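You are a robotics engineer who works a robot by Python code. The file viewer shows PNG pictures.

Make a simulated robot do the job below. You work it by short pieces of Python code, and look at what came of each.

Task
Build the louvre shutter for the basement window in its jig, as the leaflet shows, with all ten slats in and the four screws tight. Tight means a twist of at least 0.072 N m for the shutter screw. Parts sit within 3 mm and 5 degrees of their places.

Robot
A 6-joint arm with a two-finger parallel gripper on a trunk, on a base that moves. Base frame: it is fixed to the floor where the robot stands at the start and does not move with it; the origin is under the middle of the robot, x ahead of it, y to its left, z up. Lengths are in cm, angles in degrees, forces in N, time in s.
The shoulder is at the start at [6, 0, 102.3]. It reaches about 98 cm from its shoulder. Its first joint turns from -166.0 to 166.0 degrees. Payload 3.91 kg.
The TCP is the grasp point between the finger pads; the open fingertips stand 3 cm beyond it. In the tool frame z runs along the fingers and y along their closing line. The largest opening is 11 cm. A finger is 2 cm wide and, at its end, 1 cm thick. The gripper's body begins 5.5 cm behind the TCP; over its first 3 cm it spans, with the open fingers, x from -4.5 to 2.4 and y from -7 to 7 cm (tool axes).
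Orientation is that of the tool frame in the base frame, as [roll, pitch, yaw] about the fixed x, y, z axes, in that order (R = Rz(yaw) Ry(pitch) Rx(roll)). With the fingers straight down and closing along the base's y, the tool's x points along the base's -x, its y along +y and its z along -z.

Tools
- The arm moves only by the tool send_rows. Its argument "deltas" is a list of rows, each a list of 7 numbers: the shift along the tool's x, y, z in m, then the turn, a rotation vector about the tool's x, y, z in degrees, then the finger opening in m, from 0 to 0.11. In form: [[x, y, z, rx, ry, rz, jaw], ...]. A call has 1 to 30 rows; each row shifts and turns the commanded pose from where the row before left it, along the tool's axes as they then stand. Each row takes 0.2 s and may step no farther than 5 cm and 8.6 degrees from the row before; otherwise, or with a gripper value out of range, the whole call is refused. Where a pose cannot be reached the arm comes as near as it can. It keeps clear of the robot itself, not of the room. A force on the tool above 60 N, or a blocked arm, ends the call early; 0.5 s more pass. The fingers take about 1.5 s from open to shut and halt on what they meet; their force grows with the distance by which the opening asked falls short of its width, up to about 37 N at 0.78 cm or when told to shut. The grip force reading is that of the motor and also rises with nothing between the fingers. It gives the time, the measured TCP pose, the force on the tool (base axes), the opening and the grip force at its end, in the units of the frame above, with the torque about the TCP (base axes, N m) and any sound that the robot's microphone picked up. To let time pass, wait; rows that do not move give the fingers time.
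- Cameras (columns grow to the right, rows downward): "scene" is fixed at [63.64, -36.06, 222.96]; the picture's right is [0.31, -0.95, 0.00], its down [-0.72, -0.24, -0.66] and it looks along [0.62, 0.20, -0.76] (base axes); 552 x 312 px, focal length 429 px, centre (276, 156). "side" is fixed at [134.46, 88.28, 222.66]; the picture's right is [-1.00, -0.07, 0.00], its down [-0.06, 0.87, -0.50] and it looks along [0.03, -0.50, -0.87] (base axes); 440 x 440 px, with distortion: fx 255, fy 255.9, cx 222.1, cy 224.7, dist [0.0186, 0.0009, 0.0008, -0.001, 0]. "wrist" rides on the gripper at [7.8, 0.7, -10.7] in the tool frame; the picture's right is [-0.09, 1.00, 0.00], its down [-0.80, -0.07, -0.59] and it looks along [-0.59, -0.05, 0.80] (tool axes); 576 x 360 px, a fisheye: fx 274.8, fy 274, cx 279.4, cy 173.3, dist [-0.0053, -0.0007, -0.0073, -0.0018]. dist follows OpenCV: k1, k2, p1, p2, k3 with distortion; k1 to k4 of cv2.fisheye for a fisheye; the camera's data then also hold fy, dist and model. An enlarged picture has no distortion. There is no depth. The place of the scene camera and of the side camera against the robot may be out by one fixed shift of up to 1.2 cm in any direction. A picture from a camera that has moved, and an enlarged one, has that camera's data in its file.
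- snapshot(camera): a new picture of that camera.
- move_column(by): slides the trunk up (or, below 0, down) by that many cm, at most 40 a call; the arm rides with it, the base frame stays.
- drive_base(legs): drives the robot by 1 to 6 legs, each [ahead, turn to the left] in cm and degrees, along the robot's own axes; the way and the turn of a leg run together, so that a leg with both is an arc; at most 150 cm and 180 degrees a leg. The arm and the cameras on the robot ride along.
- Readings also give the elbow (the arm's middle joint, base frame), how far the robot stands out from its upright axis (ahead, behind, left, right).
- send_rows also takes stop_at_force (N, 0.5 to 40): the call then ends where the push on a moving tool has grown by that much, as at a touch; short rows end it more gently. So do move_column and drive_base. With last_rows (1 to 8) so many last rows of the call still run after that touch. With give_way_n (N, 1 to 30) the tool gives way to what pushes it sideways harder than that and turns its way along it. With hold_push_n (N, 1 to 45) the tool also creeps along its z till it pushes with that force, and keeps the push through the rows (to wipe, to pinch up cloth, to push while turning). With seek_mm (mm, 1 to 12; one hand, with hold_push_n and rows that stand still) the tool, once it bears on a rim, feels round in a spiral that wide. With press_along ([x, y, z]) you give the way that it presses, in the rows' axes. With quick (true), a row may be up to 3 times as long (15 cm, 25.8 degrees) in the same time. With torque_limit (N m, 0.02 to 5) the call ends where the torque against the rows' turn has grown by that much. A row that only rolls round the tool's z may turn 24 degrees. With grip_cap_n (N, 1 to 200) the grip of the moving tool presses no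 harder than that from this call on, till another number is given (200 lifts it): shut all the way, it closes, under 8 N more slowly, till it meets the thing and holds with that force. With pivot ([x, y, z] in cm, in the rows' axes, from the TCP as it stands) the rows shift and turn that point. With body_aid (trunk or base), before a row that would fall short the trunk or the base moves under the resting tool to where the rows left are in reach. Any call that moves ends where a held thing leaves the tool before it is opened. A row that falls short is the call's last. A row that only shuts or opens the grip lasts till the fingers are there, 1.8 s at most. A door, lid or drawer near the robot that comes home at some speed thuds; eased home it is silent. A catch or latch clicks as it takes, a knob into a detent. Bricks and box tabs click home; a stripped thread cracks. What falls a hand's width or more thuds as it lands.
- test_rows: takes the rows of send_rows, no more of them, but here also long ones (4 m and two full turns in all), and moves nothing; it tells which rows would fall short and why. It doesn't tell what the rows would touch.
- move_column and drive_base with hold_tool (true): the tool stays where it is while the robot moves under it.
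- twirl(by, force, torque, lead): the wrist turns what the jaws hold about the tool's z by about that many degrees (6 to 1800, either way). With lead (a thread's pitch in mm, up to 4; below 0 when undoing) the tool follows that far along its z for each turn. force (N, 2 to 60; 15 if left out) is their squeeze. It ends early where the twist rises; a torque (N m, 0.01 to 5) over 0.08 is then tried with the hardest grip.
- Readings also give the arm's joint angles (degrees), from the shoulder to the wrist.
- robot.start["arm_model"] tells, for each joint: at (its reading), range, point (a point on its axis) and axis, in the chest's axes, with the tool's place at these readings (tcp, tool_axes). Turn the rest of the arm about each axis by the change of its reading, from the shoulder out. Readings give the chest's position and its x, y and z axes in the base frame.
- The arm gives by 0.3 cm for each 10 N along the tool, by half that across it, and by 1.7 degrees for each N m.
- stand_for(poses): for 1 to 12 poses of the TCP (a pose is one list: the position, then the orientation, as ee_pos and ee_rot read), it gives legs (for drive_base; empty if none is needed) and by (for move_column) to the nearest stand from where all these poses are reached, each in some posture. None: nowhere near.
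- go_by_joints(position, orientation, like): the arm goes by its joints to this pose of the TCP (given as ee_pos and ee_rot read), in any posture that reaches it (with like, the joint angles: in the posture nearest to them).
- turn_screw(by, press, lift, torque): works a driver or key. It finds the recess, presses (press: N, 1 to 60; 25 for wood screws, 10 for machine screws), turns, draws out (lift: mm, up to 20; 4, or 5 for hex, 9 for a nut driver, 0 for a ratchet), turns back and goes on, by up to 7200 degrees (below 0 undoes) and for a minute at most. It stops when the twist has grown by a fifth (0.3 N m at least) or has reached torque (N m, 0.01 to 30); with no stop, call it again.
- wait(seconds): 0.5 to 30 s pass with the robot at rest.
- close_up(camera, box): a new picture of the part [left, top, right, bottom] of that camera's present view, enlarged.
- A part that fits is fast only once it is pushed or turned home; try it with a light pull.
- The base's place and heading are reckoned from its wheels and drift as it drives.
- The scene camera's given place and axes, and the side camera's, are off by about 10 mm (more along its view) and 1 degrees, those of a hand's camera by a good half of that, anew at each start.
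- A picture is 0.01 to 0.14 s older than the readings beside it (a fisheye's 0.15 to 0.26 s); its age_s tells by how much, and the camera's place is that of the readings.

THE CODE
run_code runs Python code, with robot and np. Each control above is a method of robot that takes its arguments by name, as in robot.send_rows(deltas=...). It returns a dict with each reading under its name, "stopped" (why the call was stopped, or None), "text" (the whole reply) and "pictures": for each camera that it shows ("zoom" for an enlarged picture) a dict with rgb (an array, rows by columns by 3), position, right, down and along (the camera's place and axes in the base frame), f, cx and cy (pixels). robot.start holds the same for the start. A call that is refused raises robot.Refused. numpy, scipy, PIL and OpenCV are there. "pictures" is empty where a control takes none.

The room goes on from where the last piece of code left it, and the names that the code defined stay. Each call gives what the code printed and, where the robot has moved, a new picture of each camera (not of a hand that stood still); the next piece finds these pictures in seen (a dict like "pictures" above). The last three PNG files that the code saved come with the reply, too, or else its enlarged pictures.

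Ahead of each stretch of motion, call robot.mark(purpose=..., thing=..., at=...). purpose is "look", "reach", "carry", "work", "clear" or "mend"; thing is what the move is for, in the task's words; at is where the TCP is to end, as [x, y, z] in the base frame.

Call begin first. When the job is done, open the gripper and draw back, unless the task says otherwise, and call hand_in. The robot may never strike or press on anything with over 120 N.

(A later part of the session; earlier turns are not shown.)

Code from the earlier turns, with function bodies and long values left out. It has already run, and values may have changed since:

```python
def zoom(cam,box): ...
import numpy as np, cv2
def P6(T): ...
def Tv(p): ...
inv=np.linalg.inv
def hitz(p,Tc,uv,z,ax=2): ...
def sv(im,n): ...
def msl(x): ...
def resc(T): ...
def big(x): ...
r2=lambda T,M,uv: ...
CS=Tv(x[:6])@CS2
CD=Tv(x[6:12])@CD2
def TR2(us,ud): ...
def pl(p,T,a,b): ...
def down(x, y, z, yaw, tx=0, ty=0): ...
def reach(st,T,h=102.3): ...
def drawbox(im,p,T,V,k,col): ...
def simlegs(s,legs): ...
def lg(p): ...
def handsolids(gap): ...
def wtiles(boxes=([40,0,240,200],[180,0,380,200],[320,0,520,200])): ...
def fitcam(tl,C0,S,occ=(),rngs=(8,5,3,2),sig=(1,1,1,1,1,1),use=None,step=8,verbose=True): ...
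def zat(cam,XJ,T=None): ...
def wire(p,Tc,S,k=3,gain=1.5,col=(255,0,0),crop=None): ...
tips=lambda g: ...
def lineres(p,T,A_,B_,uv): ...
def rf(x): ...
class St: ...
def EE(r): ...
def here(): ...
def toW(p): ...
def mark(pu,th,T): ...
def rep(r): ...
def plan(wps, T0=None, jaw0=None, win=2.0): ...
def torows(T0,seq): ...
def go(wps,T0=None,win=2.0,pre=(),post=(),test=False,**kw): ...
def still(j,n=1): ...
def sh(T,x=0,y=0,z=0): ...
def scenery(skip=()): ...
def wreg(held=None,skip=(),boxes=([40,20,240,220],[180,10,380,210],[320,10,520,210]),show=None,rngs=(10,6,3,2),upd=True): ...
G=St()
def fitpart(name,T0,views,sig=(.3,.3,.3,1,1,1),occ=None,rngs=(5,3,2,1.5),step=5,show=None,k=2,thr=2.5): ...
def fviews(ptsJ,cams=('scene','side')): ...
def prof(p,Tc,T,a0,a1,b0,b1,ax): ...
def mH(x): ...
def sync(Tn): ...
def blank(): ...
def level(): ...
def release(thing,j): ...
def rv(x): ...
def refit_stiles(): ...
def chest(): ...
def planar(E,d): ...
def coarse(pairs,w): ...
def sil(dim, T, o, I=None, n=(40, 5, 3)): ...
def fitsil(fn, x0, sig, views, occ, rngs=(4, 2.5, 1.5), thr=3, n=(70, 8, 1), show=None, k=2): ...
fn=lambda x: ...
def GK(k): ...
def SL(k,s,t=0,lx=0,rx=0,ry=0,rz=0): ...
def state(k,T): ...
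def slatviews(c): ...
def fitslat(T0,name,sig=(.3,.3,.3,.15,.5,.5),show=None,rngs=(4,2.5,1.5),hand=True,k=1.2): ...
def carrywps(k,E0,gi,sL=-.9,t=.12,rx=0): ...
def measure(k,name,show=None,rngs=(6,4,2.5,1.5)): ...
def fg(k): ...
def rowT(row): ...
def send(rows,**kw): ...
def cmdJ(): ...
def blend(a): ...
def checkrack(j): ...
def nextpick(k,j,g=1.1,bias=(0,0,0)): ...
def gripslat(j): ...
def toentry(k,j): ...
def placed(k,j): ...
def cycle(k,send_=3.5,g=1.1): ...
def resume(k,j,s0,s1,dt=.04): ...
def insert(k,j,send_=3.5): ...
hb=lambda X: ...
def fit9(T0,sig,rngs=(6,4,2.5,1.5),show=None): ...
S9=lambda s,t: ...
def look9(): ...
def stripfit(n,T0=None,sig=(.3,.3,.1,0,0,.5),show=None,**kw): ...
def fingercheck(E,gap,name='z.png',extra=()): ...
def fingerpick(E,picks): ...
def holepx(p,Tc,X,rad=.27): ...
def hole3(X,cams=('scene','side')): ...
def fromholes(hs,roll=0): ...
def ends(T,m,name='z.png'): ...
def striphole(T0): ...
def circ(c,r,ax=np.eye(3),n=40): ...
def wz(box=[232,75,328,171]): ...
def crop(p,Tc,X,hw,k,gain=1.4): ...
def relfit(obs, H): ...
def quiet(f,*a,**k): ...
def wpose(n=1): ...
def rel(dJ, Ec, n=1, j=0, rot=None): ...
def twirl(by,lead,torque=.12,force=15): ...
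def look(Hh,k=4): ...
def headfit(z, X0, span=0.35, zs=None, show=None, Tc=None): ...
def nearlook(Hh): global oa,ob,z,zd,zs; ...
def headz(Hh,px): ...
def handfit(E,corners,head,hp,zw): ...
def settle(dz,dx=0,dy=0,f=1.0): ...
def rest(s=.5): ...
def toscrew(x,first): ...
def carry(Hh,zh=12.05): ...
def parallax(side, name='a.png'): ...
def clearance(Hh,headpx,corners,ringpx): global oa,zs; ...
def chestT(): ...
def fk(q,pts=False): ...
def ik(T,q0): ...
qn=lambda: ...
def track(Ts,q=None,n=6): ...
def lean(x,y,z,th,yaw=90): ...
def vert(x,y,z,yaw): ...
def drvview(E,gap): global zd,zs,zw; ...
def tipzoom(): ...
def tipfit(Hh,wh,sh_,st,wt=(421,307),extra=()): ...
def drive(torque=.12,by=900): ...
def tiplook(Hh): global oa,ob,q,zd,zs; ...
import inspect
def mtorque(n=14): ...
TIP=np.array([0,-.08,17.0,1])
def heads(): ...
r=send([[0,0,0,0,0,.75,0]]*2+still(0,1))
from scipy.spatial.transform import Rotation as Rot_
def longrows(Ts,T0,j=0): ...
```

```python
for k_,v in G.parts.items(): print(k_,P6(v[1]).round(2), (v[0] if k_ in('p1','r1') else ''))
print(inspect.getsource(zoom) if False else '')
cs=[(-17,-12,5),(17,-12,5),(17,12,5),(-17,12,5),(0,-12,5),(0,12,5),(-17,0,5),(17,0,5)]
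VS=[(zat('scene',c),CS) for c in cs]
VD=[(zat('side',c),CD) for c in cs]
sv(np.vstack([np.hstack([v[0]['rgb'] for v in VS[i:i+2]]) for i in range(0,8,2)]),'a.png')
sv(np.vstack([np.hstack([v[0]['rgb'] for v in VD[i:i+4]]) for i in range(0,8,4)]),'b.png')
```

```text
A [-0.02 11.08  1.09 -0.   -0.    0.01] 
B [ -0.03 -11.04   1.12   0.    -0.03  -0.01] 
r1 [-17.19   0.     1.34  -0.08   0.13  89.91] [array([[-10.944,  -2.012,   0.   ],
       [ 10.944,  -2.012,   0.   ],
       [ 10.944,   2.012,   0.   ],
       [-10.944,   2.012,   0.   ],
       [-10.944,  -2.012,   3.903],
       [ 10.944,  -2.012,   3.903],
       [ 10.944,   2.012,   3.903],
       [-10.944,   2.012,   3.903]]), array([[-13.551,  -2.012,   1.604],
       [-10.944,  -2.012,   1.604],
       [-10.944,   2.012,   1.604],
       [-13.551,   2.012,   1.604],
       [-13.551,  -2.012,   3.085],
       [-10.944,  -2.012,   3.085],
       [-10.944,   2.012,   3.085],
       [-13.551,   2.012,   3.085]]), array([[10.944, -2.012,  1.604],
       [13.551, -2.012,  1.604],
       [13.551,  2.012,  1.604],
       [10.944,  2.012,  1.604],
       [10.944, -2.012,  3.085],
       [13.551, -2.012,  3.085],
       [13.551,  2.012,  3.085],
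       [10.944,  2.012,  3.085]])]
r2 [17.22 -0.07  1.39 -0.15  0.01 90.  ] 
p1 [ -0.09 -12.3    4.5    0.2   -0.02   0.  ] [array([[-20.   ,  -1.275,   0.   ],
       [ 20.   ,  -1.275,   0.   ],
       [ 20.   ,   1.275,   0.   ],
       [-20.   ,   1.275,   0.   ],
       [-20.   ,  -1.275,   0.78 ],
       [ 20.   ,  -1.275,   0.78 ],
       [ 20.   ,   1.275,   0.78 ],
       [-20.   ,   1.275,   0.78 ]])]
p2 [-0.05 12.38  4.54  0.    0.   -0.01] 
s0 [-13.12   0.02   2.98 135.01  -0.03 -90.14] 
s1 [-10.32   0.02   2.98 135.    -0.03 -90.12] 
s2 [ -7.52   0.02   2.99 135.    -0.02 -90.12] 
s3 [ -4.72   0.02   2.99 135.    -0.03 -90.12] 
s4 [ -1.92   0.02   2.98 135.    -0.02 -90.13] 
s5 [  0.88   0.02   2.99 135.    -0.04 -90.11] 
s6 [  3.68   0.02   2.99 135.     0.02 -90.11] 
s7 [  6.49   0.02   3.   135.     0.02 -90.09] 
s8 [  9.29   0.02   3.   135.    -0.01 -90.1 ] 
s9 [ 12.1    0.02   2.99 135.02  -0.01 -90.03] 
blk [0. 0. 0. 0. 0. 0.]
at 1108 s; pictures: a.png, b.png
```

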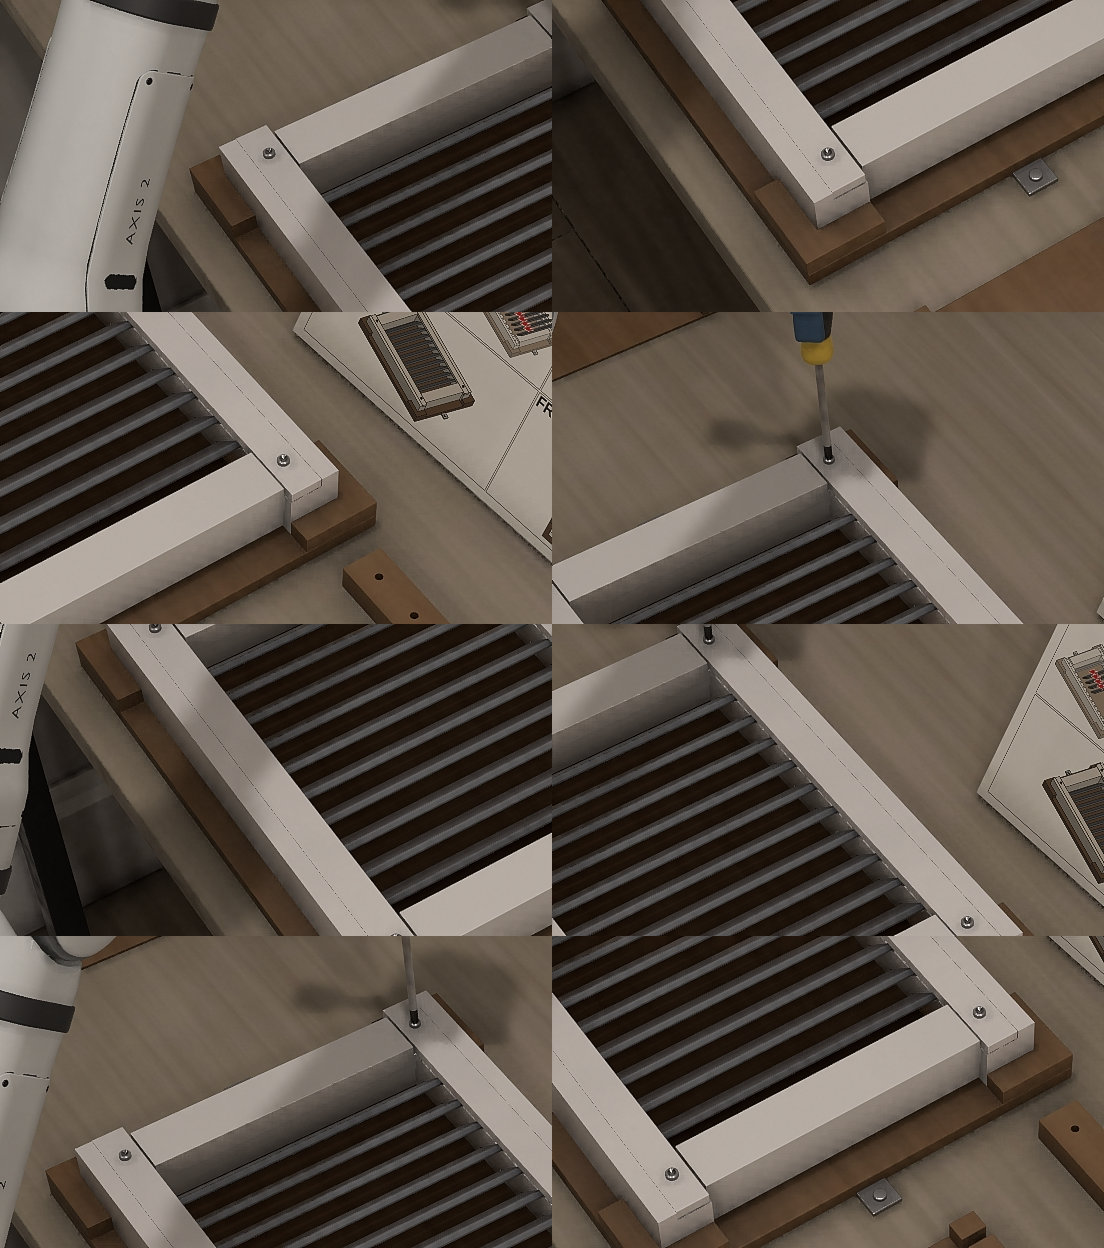

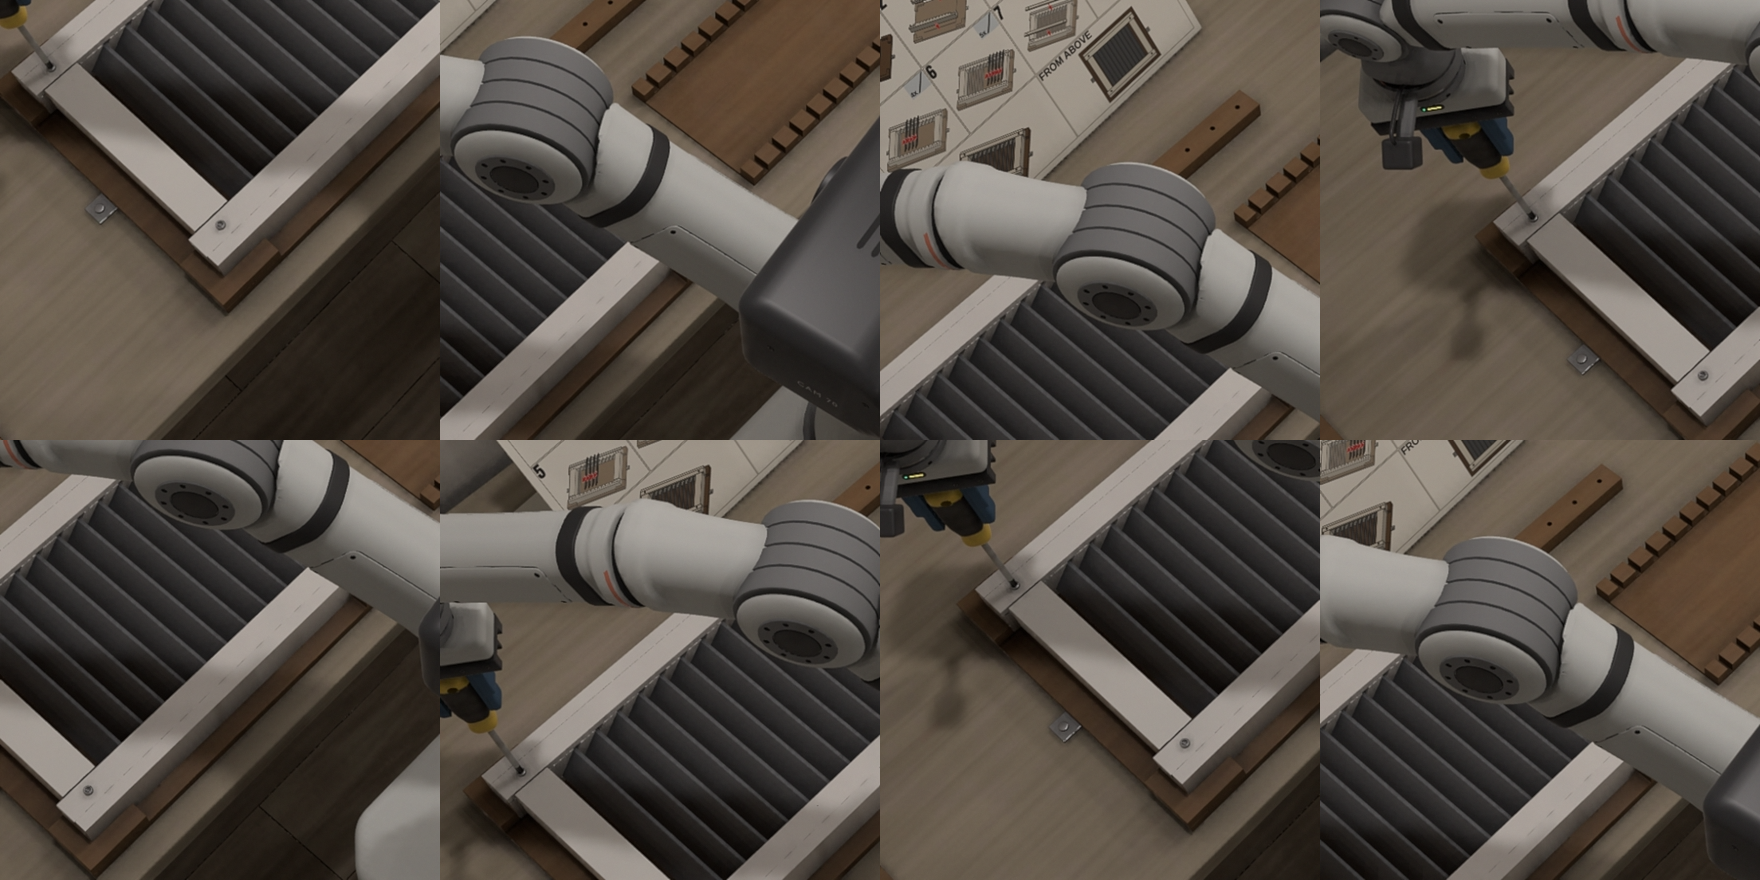

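```python
V=VS+[VD[0],VD[3],VD[6]]
res={}
for n in ['A','B','p1','p2','r1','r2']:
    try: res[n]=fitpart(n,G.parts[n][1],V if n in('r1',) else VS,sig=(.3,.3,.2,.5,.5,.5),rngs=(4,2.5,1.5))
    except Exception as e: print(n,e)
for k_ in range(10):
    try: placed(k_,k_)
    except Exception as e: print(k_,e)
```

```text
(samples, inliers, med): [(0, 0, None), (0, 0, None), (80, 78, 0.05), (75, 71, 0.03), (9, 8, 0.09), (125, 119, 0.04), (66, 62, 0.04), (45, 45, 0.06)]
  part A d [-0.092  0.07  -0.124  0.668  0.025  0.058] sd [0.114 0.066 0.139 0.184 0.091 0.046] -> [-0.108 11.147  0.966  0.668  0.022  0.065]
  (samples, inliers, med): [(68, 66, 0.03), (98, 98, 0.02), (0, 0, None), (0, 0, None), (137, 137, 0.02), (0, 0, None), (33, 32, 0.02), (58, 58, 0.02)]
  part B d [-0.009  0.062 -0.02   0.156  0.03   0.103] sd [0.122 0.042 0.15  0.057 0.09  0.028] -> [ -0.04  -10.977   1.103   0.156  -0.004   0.093]
  (samples, inliers, med): [(40, 40, 0.04), (34, 34, 0.04), (0, 0, None), (3, 3, 0.04), (62, 62, 0.04), (1, 1, 0.04), (25, 25, 0.04), (40, 40, 0.04)]
  part p1 d [-0.023 -0.039  0.001 -0.024 -0.021  0.082] sd [0.136 0.054 0.171 0.457 0.094 0.034] -> [ -0.11  -12.34    4.5     0.176  -0.041   0.082]
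  (samples, inliers, med): [(2, 2, 0.08), (0, 0, None), (60, 60, 0.07), (53, 53, 0.04), (0, 0, None), (88, 88, 0.05), (57, 57, 0.04), (37, 37, 0.06)]
  part p2 d [ 0.04   0.025 -0.023  0.416 -0.041  0.06 ] sd [0.132 0.08  0.167 0.327 0.093 0.046] -> [-0.01  12.41   4.517  0.416 -0.042  0.05 ]
  (samples, inliers, med): [(105, 105, 0.06), (0, 0, None), (0, 0, None), (107, 107, 0.06), (3, 3, 0.13), (59, 59, 0.03), (109, 109, 0.07), (0, 0, None), (101, 101, 0.05), (102, 102, 0.06), (102, 102, 0.09)]
  part r1 d [-0.052 -0.006  0.027 -0.002 -0.031  0.082] sd [0.027 0.004 0.004 0.059 0.036 0.025] -> [-17.184  -0.051   1.364  -0.079   0.098  89.988]
  (samples, inliers, med): [(0, 0, None), (154, 154, 0.02), (150, 150, 0.02), (0, 0, None), (49, 49, 0.02), (6, 6, 0.03), (0, 0, None), (181, 181, 0.02)]
  part r2 d [ 0.09   0.052 -0.067 -0.101  0.009 -0.017] sd [0.049 0.054 0.08  0.062 0.371 0.254] -> [17.172  0.024  1.324 -0.247  0.017 89.983]
  sil [(134, 131, 0.26), (134, 129, 0.25), (133, 74, 0.03)]
  slat d [ 0.    -0.005 -0.005  0.027  0.082  0.04 ] sd [0.    0.003 0.008 0.02  0.071 0.026]
  slat in groove 0: len 0.002 t -0.035 s 3.795  rot [0.03 0.08 0.04] | near t -0.027 s 3.779, far t -0.043 s 3.812
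  sil [(134, 130, 0.12), (134, 129, 0.13), (68, 66, 0.04)]
  slat d [ 0.     0.011 -0.011  0.014  0.072  0.01 ] sd [0.    0.003 0.008 0.02  0.073 0.024]
  slat in groove 1: len 0.002 t -0.019 s 3.789  rot [0.01 0.07 0.01] | near t -0.018 s 3.775, far t -0.021 s 3.804
  sil [(134, 131, 0.13), (134, 130, 0.13), (68, 66, 0.03)]
  slat d [ 0.     0.012 -0.011  0.016  0.073  0.011] sd [0.    0.003 0.008 0.02  0.073 0.024]
  slat in groove 2: len 0.002 t -0.019 s 3.789  rot [0.02 0.07 0.01] | near t -0.016 s 3.774, far t -0.021 s 3.803
  sil [(134, 130, 0.16), (134, 131, 0.16), (68, 67, 0.04)]
  slat d [ 0.     0.013 -0.018  0.019  0.027  0.011] sd [0.    0.003 0.008 0.02  0.073 0.025]
  slat in groove 3: len 0.001 t -0.018 s 3.782  rot [0.02 0.03 0.01] | near t -0.016 s 3.777, far t -0.020 s 3.788
  sil [(134, 131, 0.16), (134, 131, 0.16), (68, 68, 0.03)]
  slat d [ 0.     0.012 -0.008  0.02   0.027  0.026] sd [0.    0.003 0.008 0.02  0.071 0.025]
  slat in groove 4: len 0.001 t -0.019 s 3.792  rot [0.02 0.03 0.03] | near t -0.014 s 3.787, far t -0.024 s 3.797
  sil [(134, 130, 0.17), (134, 130, 0.17), (68, 66, 0.03)]
  slat d [ 0.     0.013 -0.011  0.02   0.021  0.019] sd [0.    0.003 0.008 0.02  0.073 0.025]
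  slat in groove 5: len 0.001 t -0.018 s 3.789  rot [0.02 0.02 0.02] | near t -0.014 s 3.784, far t -0.022 s 3.793
  sil [(134, 131, 0.17), (134, 131, 0.17), (68, 66, 0.02)]
  slat d [ 0.     0.014 -0.011  0.022  0.024  0.027] sd [0.    0.003 0.008 0.02  0.073 0.025]
  slat in groove 6: len 0.001 t -0.017 s 3.789  rot [0.02 0.02 0.03] | near t -0.011 s 3.784, far t -0.022 s 3.794
  sil [(134, 130, 0.18), (134, 129, 0.2), (68, 67, 0.02)]
  slat d [ 0.     0.014 -0.023  0.022 -0.004  0.015] sd [0.    0.003 0.008 0.02  0.072 0.026]
  slat in groove 7: len -0.000 t -0.016 s 3.777  rot [ 0.02 -0.    0.02] | near t -0.013 s 3.778, far t -0.020 s 3.776
  sil [(134, 130, 0.2), (134, 130, 0.21), (68, 35, 0.04)]
  slat d [ 0.     0.012 -0.012  0.024  0.046  0.026] sd [0.    0.004 0.019 0.02  0.17  0.034]
  slat in groove 8: len 0.001 t -0.019 s 3.788  rot [0.02 0.05 0.03] | near t -0.014 s 3.779, far t -0.024 s 3.798
  sil [(134, 131, 0.12), (134, 130, 0.12), (67, 19, 0.34)]
  slat d [ 0.    -0.047  0.305  0.016 -0.547 -0.069] sd [0.    0.004 0.021 0.019 0.158 0.034]
  slat in groove 9: len -0.016 t -0.077 s 4.105  rot [ 0.02 -0.55 -0.07] | near t -0.091 s 4.215, far t -0.064 s 3.995
at 1108 s; pictures: 1306_zoom.png, 1307_zoom.png, 1308_zoom.png
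```

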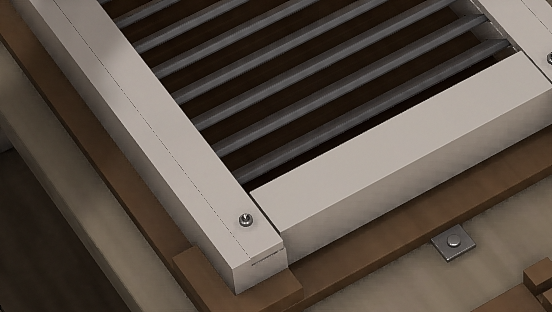

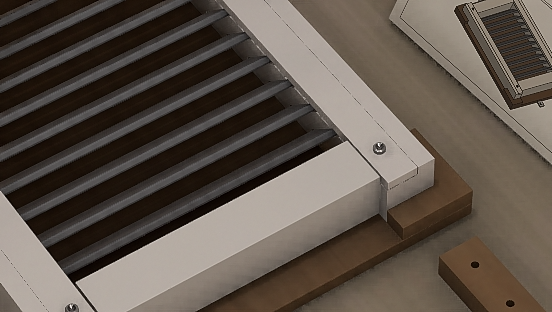

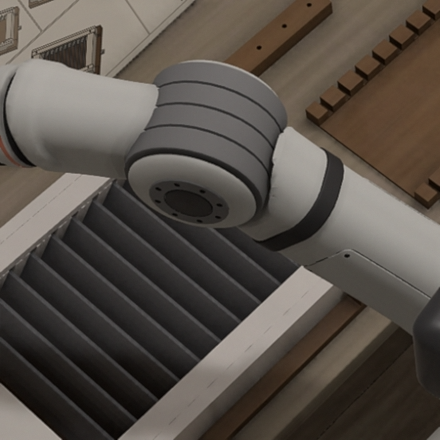

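```python
G.cmd=G.cmd@Tv([0,0,.5,0,0,0]);c=cmdJ();print(P6(c).round(2))
T1=c@Tv([0,0,-.3,0,0,-2]);T2=c@Tv([0,0,-2.8,0,0,-2])
TH=36
def arcp(ph,yt,dz=0): return down(-30.2,yt+17*np.sin(np.radians(ph)),.12+dz+17*np.cos(np.radians(ph)),-90,0,TH)
Tend=arcp(79,-11.0)
mark('carry','screwdriver',Tend)
Tm=down(-27.5,7.5,24.2,-103,0,14)
print('tip at waypoint',(Tm@TIP).round(1))
go([(T1,0,.3),(T2,0,1.2),(Tm,0,2.5,6),(arcp(TH,-12.6,3.0),0,2.2,5),(arcp(TH,-12.6,1.0),0,1.0,3)],post=still(0,2))
print('tip by readings',(here()@TIP).round(2))
z1=zat('scene',(-30,-8,3));z2=zat('side',(-30,-8,3))
sv(np.hstack([np.pad(z1['rgb'],((0,128),(0,0),(0,0))),z2['rgb']]),'a.png')
placed(9,9)
```

```text
[ -17.48   12.33   21.82 -179.82    0.7  -129.  ]
tip at waypoint [-28.3   3.5   7.7   1. ]
t 1111.9 J [-30.17  -2.36  14.42 179.33 -35.8  -90.1 ] F [-1.2 -0.6 -0.1] M [ 0.04 -0.02  0.01] gap 3.25 37.3 q [-41, 52, 0, 61, 23, 95, 37] cz 102.28 {'mean force': [-0.11, 0.44, -1.48]}
   reading-cmd (tool) [-0.04 -0.15 -0.02 -0.32 -0.02  0.13]
tip by readings [-30.31 -12.31   0.64   1.  ]
  sil [(134, 131, 0.14), (134, 132, 0.14), (68, 52, 0.04)]
  slat d [ 0.     0.011 -0.002  0.018  0.102  0.005] sd [0.    0.003 0.011 0.019 0.108 0.028]
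  slat in groove 9: len 0.003 t -0.020 s 3.798  rot [0.02 0.1  0.  ] | near t -0.019 s 3.777, far t -0.021 s 3.818
at 1112 s; pictures: scene, wrist, side, a.png
```

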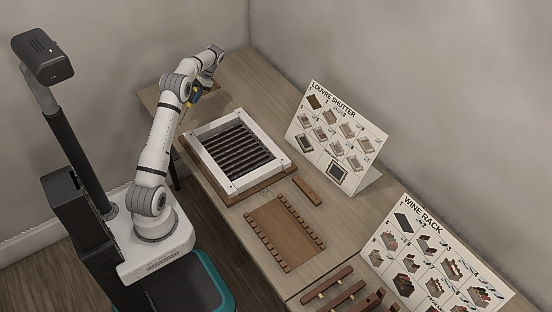

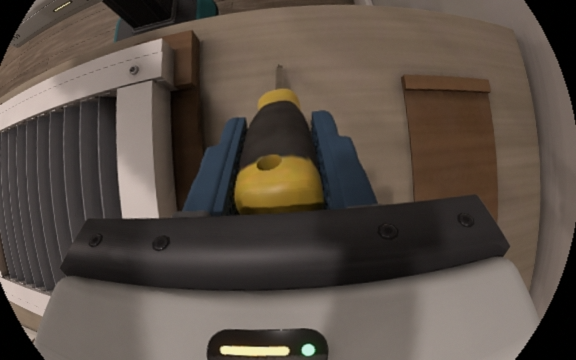

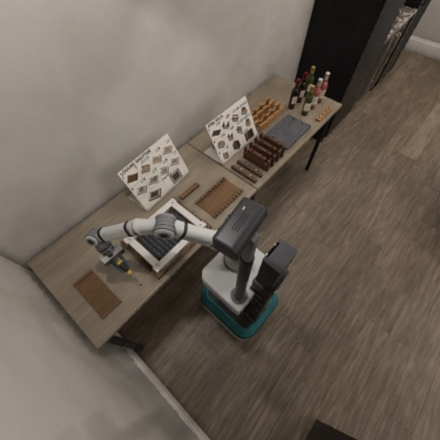

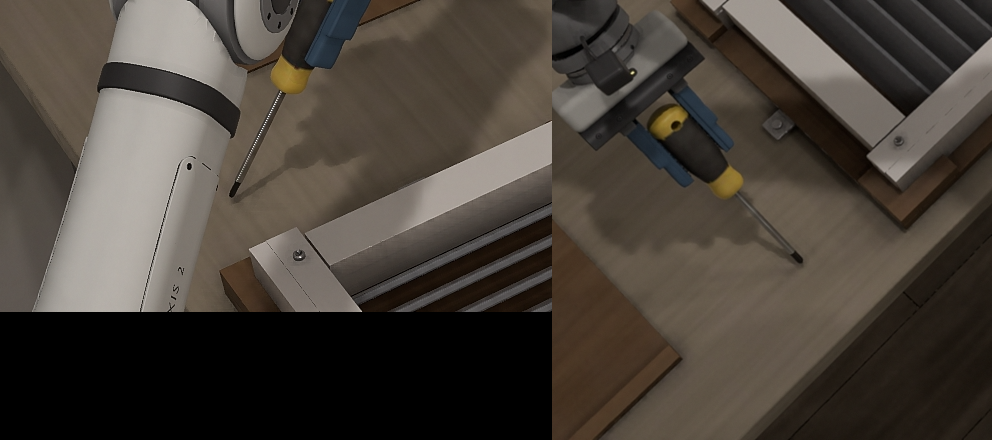

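```python
a=wz([110,45,158,93]);b=wz([190,80,370,230])
f=lambda p,g:np.clip(p['rgb']*g,0,255).astype(np.uint8)
z2=zoom('side',[100,240,136,276])
sv(np.hstack([cv2.resize(f(a,1.4),(576,576)),cv2.resize(f(b,2.2),(691,576)),cv2.resize(f(z2,2.2),(576,576),interpolation=cv2.INTER_CUBIC)]),'a.png')
print(handsolids(3.25))
```

```text
[array([[-1.1  ,  1.625, -0.5  ],
       [ 1.1  ,  1.625, -0.5  ],
       [ 1.1  ,  2.775, -0.5  ],
       [-1.1  ,  2.775, -0.5  ],
       [-1.1  ,  1.625,  3.1  ],
       [ 1.1  ,  1.625,  3.1  ],
       [ 1.1  ,  2.775,  3.1  ],
       [-1.1  ,  2.775,  3.1  ]]), array([[-1.1  , -2.775, -0.5  ],
       [ 1.1  , -2.775, -0.5  ],
       [ 1.1  , -1.625, -0.5  ],
       [-1.1  , -1.625, -0.5  ],
       [-1.1  , -2.775,  3.1  ],
       [ 1.1  , -2.775,  3.1  ],
       [ 1.1  , -1.625,  3.1  ],
       [-1.1  , -1.625,  3.1  ]]), array([[-1.25 ,  1.625, -5.5  ],
       [ 1.25 ,  1.625, -5.5  ],
       [ 1.25 ,  3.325, -5.5  ],
       [-1.25 ,  3.325, -5.5  ],
       [-1.25 ,  1.625,  0.3  ],
       [ 1.25 ,  1.625,  0.3  ],
       [ 1.25 ,  3.325,  0.3  ],
       [-1.25 ,  3.325,  0.3  ]]), array([[-1.25 , -3.325, -5.5  ],
       [ 1.25 , -3.325, -5.5  ],
       [ 1.25 , -1.625, -5.5  ],
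       [-1.25 , -1.625, -5.5  ],
       [-1.25 , -3.325,  0.3  ],
       [ 1.25 , -3.325,  0.3  ],
       [ 1.25 , -1.625,  0.3  ],
       [-1.25 , -1.625,  0.3  ]]), array([[ -2.5,  -6.3, -11. ],
       [  2.5,  -6.3, -11. ],
       [  2.5,   6.3, -11. ],
       [ -2.5,   6.3, -11. ],
       [ -2.5,  -6.3,  -5.3],
       [  2.5,  -6.3,  -5.3],
       [  2.5,   6.3,  -5.3],
       [ -2.5,   6.3,  -5.3]])]
at 1112 s; pictures: a.png
```

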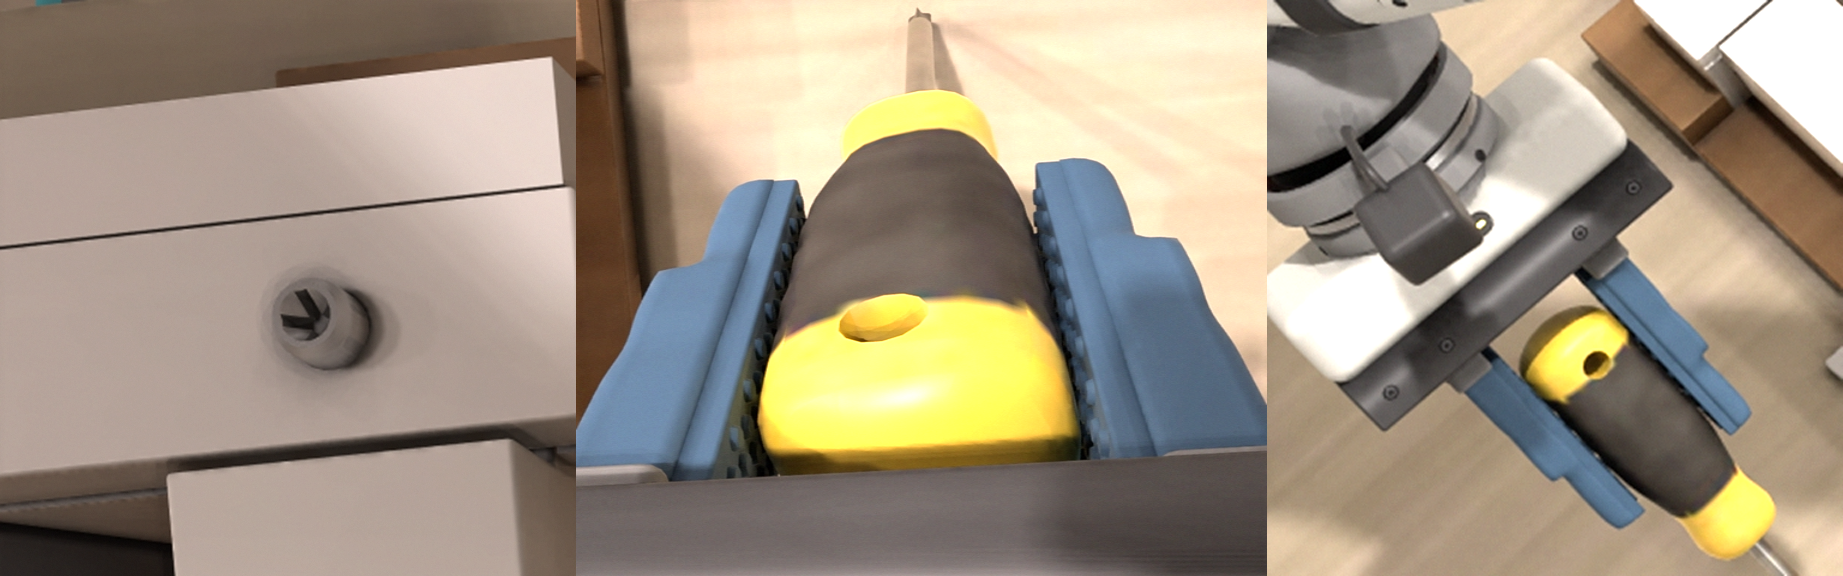

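```python
def arc2(ph,yt,th):
    P=np.array([-30.15,yt+18.2*np.sin(np.radians(ph)),.12+18.2*np.cos(np.radians(ph))])
    T=down(*P,-90,0,th);return T@Tv([0,0,1.2,0,0,0])
phs=np.linspace(37,70,12)
Ts=[arc2(p,np.interp(p,[37,50,65,78],[-12.25,-11.7,-11.3,-11.1]),np.interp(p,[37,50,78],[36,38,44])) for p in phs]
Tf=arc2(77.3,-11.1,44);print(P6(Ts[0]).round(2),P6(Ts[-1]).round(2),P6(Tf).round(2))
t=robot.test_rows(deltas=longrows(Ts+[Tf],here()));print(t['text'][:400])
if 'every row' in t['text']:
    rows=longrows(Ts,here());G.cmd=EE(G.r)
    r=send(still(0,2)+rows+still(0,2),grip_cap_n=10,stop_at_force=12)
    z1=zat('scene',(-30,-2,3));z2=zat('side',(-30,-2,3))
    sv(np.hstack([np.pad(z1['rgb'],((0,128),(0,0),(0,0))),z2['rgb']]),'a.png')
```

```text
[-30.15  -2.    13.68 180.   -36.   -90.  ] [-30.15   5.07   5.46 180.   -42.29 -90.  ] [-30.15   5.82   3.26 180.   -44.   -90.  ]
would fall short: row 13 (row 13: joint 5 at its end (1 is at the shoulder); short by 1.2 cm and 1.0 degrees; no clear posture reaches the last pose from here; it does with the base 10.0 cm ahead and 0.0 to the left; it does with the tool turned by [18.0, -13.0, -21.0] degrees about the base axes; with body_aid the robot looks for a place from which the rows are in reach)
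at 1112 s; pictures: scene, wrist, side
```

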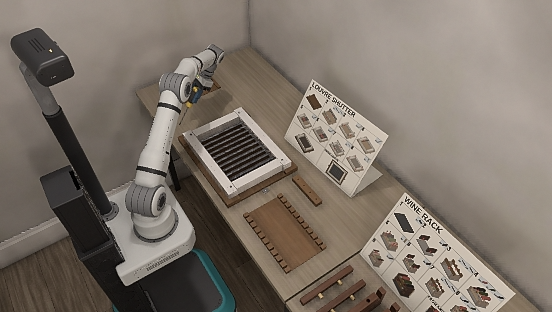

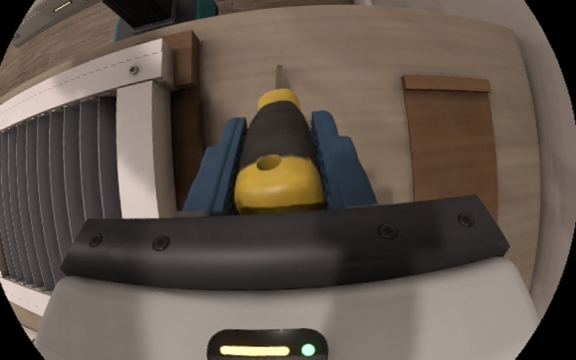

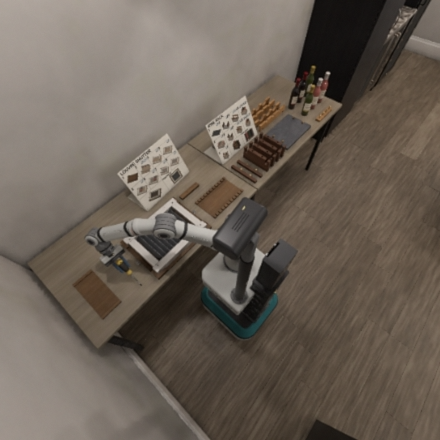

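```python
Ts=[arc2(p,np.interp(p,[37,50,65,78],[-12.25,-11.7,-11.3,-11.1]),np.interp(p,[37,50,78],[36,37,37])) for p in phs]
Tf=arc2(76.5,-11.1,37);print(P6(Ts[0]).round(2),P6(Ts[-1]).round(2),P6(Tf).round(2))
t=robot.test_rows(deltas=longrows(Ts+[Tf],here()));print(t['text'][:400])
if 'every row' in t['text']:
    rows=longrows(Ts,here());G.cmd=EE(G.r)
    r=send(still(0,2)+rows+still(0,2),grip_cap_n=10,stop_at_force=12)
    z1=zat('scene',(-30,-2,3));z2=zat('side',(-30,-2,3))
    sv(np.hstack([np.pad(z1['rgb'],((0,128),(0,0),(0,0))),z2['rgb']]),'a.png')
```

```text
[-30.15  -2.    13.68 180.   -36.   -90.  ] [-30.15   5.16   5.39 180.   -37.   -90.  ] [-30.15   5.87   3.41 180.   -37.   -90.  ]
every row is in reach
t 1117.7 J [ -30.26    5.07    5.46 -179.78  -37.2   -89.79] F [-0.3  0.4  1.2] M [-0.13 -0.04  0.01] gap 3.17 10.7 q [-38, 73, 0, 32, 22, 104, 36] cz 102.28 {'mean force': [0.09, -0.36, 0.4]}
   reading-cmd (tool) [ 0.11  0.11 -0.    0.35  0.2  -0.17]
at 1118 s; pictures: scene, wrist, side, a.png
```

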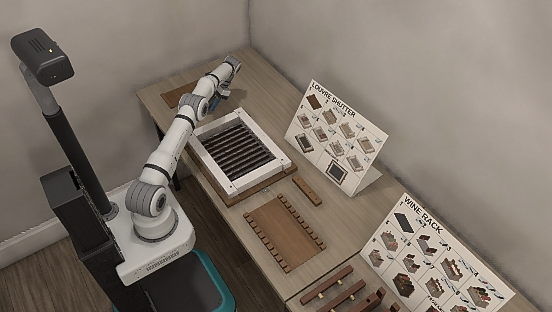

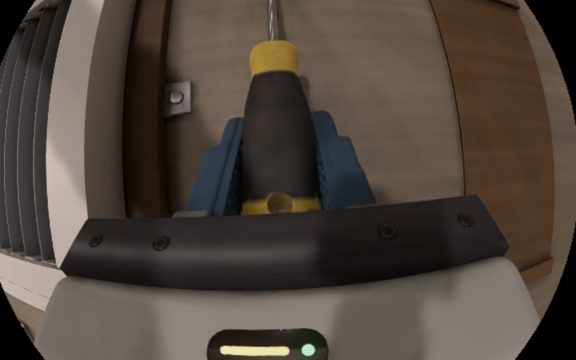

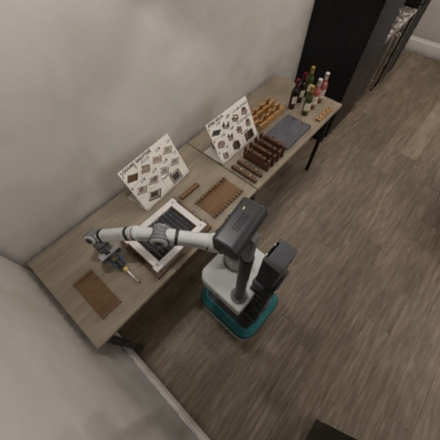

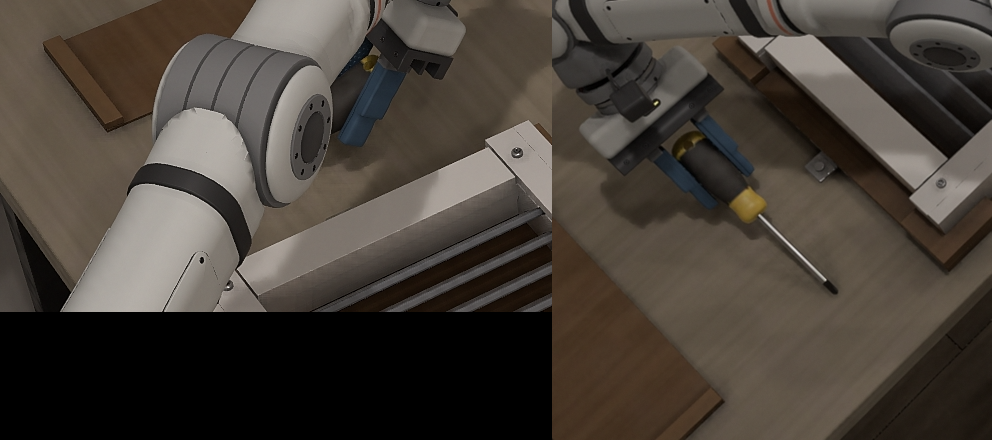

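```python
Ts2=[arc2(p,-11.1,37) for p in (72.5,74.5,75.8,76.7)]
rows=longrows(Ts2,cmdJ());r=send(rows+still(0,2),stop_at_force=4)
print('fingertip low corner',(here()@np.array([-1.1,0,3.1,1])).round(2))
z1=zat('scene',(-30,2,3));z2=zat('side',(-30,-2,3))
sv(np.hstack([np.pad(z1['rgb'],((0,128),(0,0),(0,0))),z2['rgb']]),'a.png')
```

```text
t 1119.4 J [ -30.12    5.69    3.46 -179.88  -36.9   -89.69] F [-1.2  0.7  0.1] M [-0.07 -0.01  0.01] gap 3.19 10.1 q [-37, 76, 0, 30, 21, 104, 36] cz 102.28 {'mean force': [-0.01, 0.36, -0.33]}
   reading-cmd (tool) [ 0.23 -0.03  0.03  0.31 -0.1  -0.25]
fingertip low corner [-30.11   4.71   0.32   1.  ]
at 1119 s; pictures: scene, wrist, side, a.png
```

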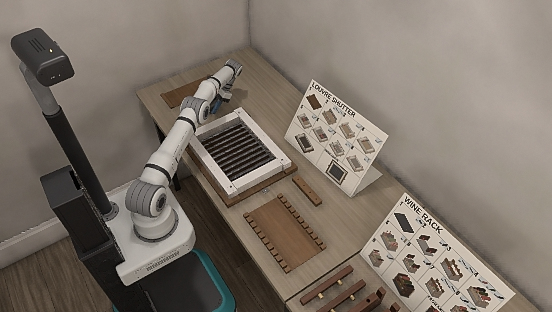

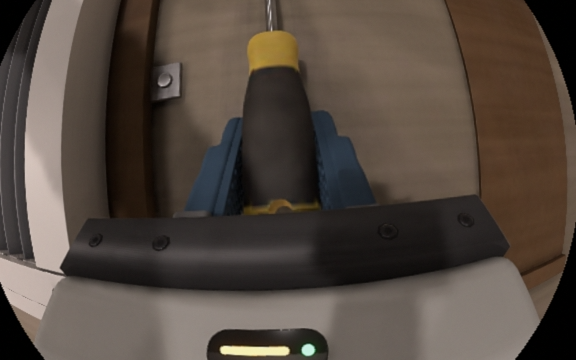

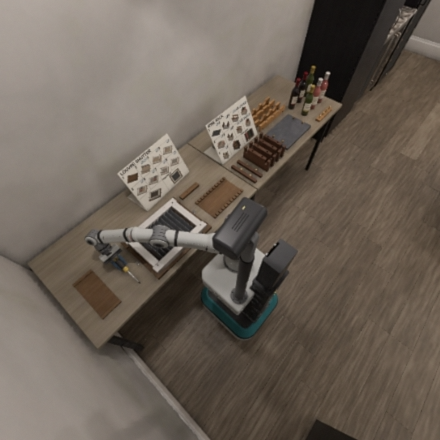

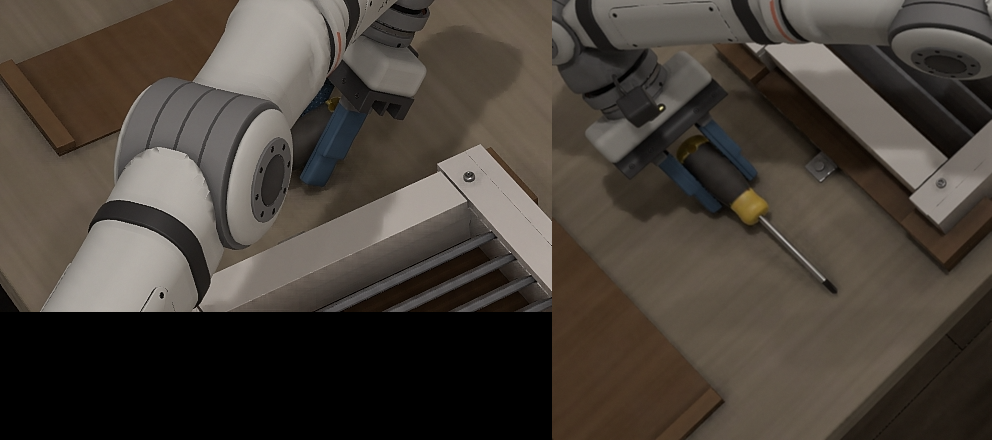

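```python
mark('clear','screwdriver',here())
r=send(still(3.55,5))
print(r['text'][-200:])
z1=zat('scene',(-30,2,3));z2=zat('side',(-30,-2,3))
sv(np.hstack([np.pad(z1['rgb'],((0,128),(0,0),(0,0))),z2['rgb']]),'a.png')
```

```text
t 1120.6 J [ -30.14    5.73    3.42 -179.37  -37.1   -90.09] F [-0.   0.7 -0.4] M [ 0.02  0.01 -0.05] gap 3.56 0.1 q [-37, 77, 0, 28, 21, 105, 37] cz 102.28 {'mean force': [0.09, 0.11, 0.0]}
   reading-cmd (tool) [ 0.17 -0.01  0.04  0.57  0.1   0.07]
, heading: [129.31, 34.97, -35.9]
stands out: [73.6, 26.0, 52.0, 26.3]
chest position: [129.32, 35.21, 102.28]
chest axes: [[0.8096, -0.587, -0.0002], [0.587, 0.8096, -0.0001], [0.0002, -0.0001, 1.0]]
at 1121 s; pictures: scene, wrist, side, a.png
```

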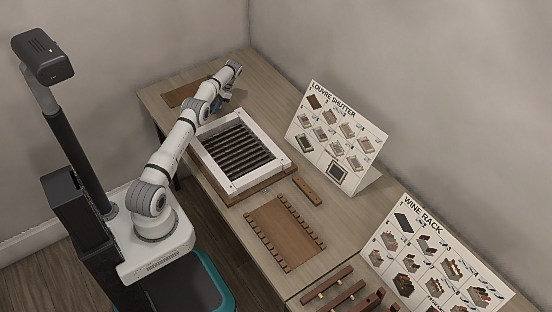

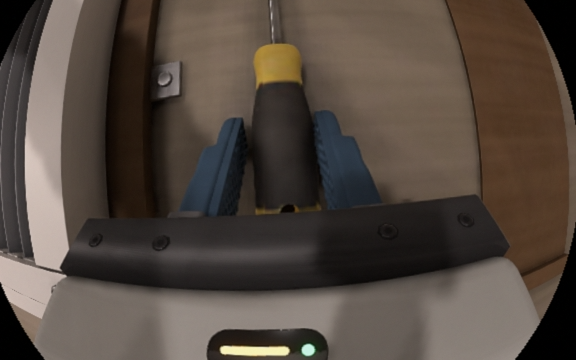

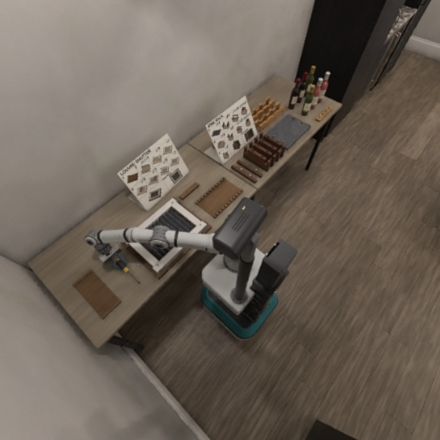

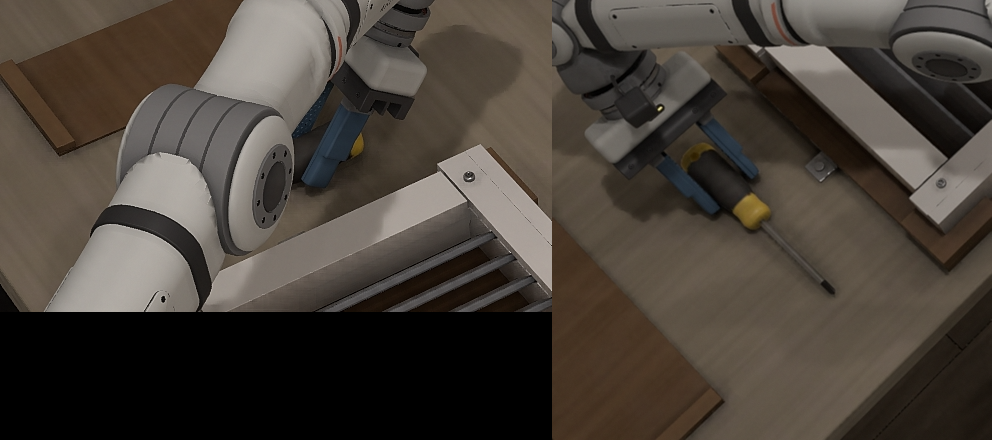

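```python
c=here();Tr=down(-27,-10,26,-80)
mark('clear','screwdriver',Tr)
go([(sh(c,0,0,.6),5.2,.3),(sh(c,0,-.3,6),6.5,1.5),(Tr,9,3,6)],post=still(9,3))
z1=zat('scene',(-30,0,1));z2=zat('side',(-30,-2,1))
sv(np.hstack([np.pad(z1['rgb'],((0,128),(0,0),(0,0))),z2['rgb']]),'a.png')
```

```text
t 1124.6 J [-26.96  -9.84  25.96 179.41   0.03 -80.  ] F [ 0.1 -0.4 -1.4] M [-0.01 -0.03  0.02] gap 8.97 0.1 q [-52, 21, 0, 90, 0, 68, 42] cz 102.28 {'mean force': [0.08, 0.08, 0.13]}
   reading-cmd (tool) [-0.06  0.06 -0.09 -0.11  0.15 -0.29]
at 1125 s; pictures: scene, wrist, side, a.png
```

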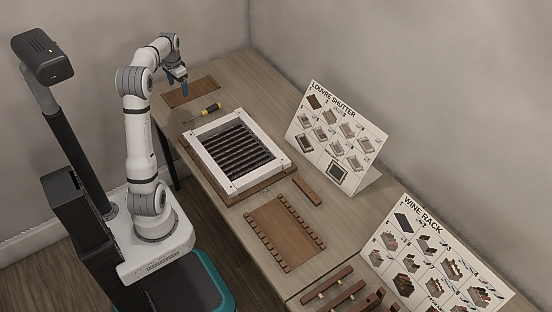

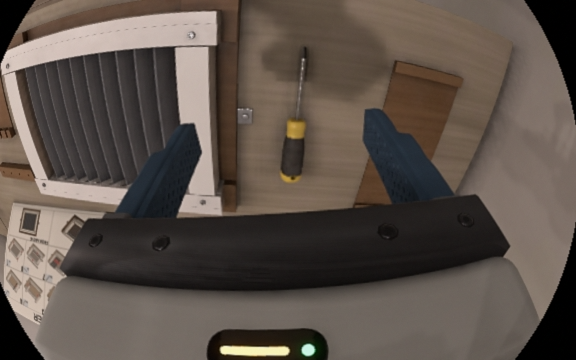

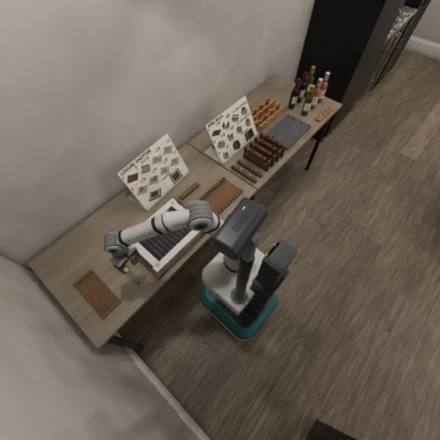

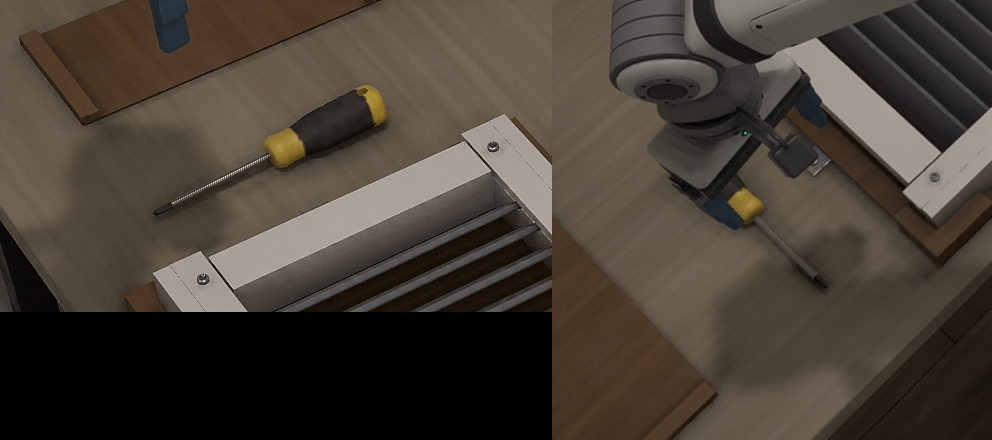

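```python
w=robot.wait(seconds=2)
s0=robot.start['pictures']['scene']['rgb'];s1=robot.snapshot(camera='scene')['pictures']['scene']['rgb']
d0=robot.start['pictures']['side']['rgb'];d1=robot.snapshot(camera='side')['pictures']['side']['rgb']
up=lambda im,k:cv2.resize(np.clip(im*1.3,0,255).astype(np.uint8),None,fx=k,fy=k,interpolation=cv2.INTER_CUBIC)
sv(np.vstack([up(s0[30:,120:520],3),up(s1[30:,120:520],3)]),'a.png')
sv(np.hstack([up(d0[50:360,20:350],2.5),up(d1[50:360,20:350],2.5)]),'b.png')
zz=zoom('scene',[170,98,310,212]);zl=zoom('scene',[280,75,392,200])
h=min(zz['rgb'].shape[0],zl['rgb'].shape[0]);sv(np.hstack([up(zz['rgb'][:h],2),up(zl['rgb'][:h],2)]),'c.png')
z1=zat('scene',(-30,0,1))
print('tip',hitz(z1,CS,np.array([154,213]),.2).round(2),'handle end',hitz(z1,CS,np.array([382,103]),1.6).round(2))
print([ (l.get('t'),l[k]) for l in G.log for k in l if 'sound' in k or 'heard' in k])
```

```text
tip [-30.69 -10.57   0.2 ] handle end [-30.21   9.57   1.6 ]
[]
at 1127 s; pictures: scene, wrist, side, a.png, b.png
```

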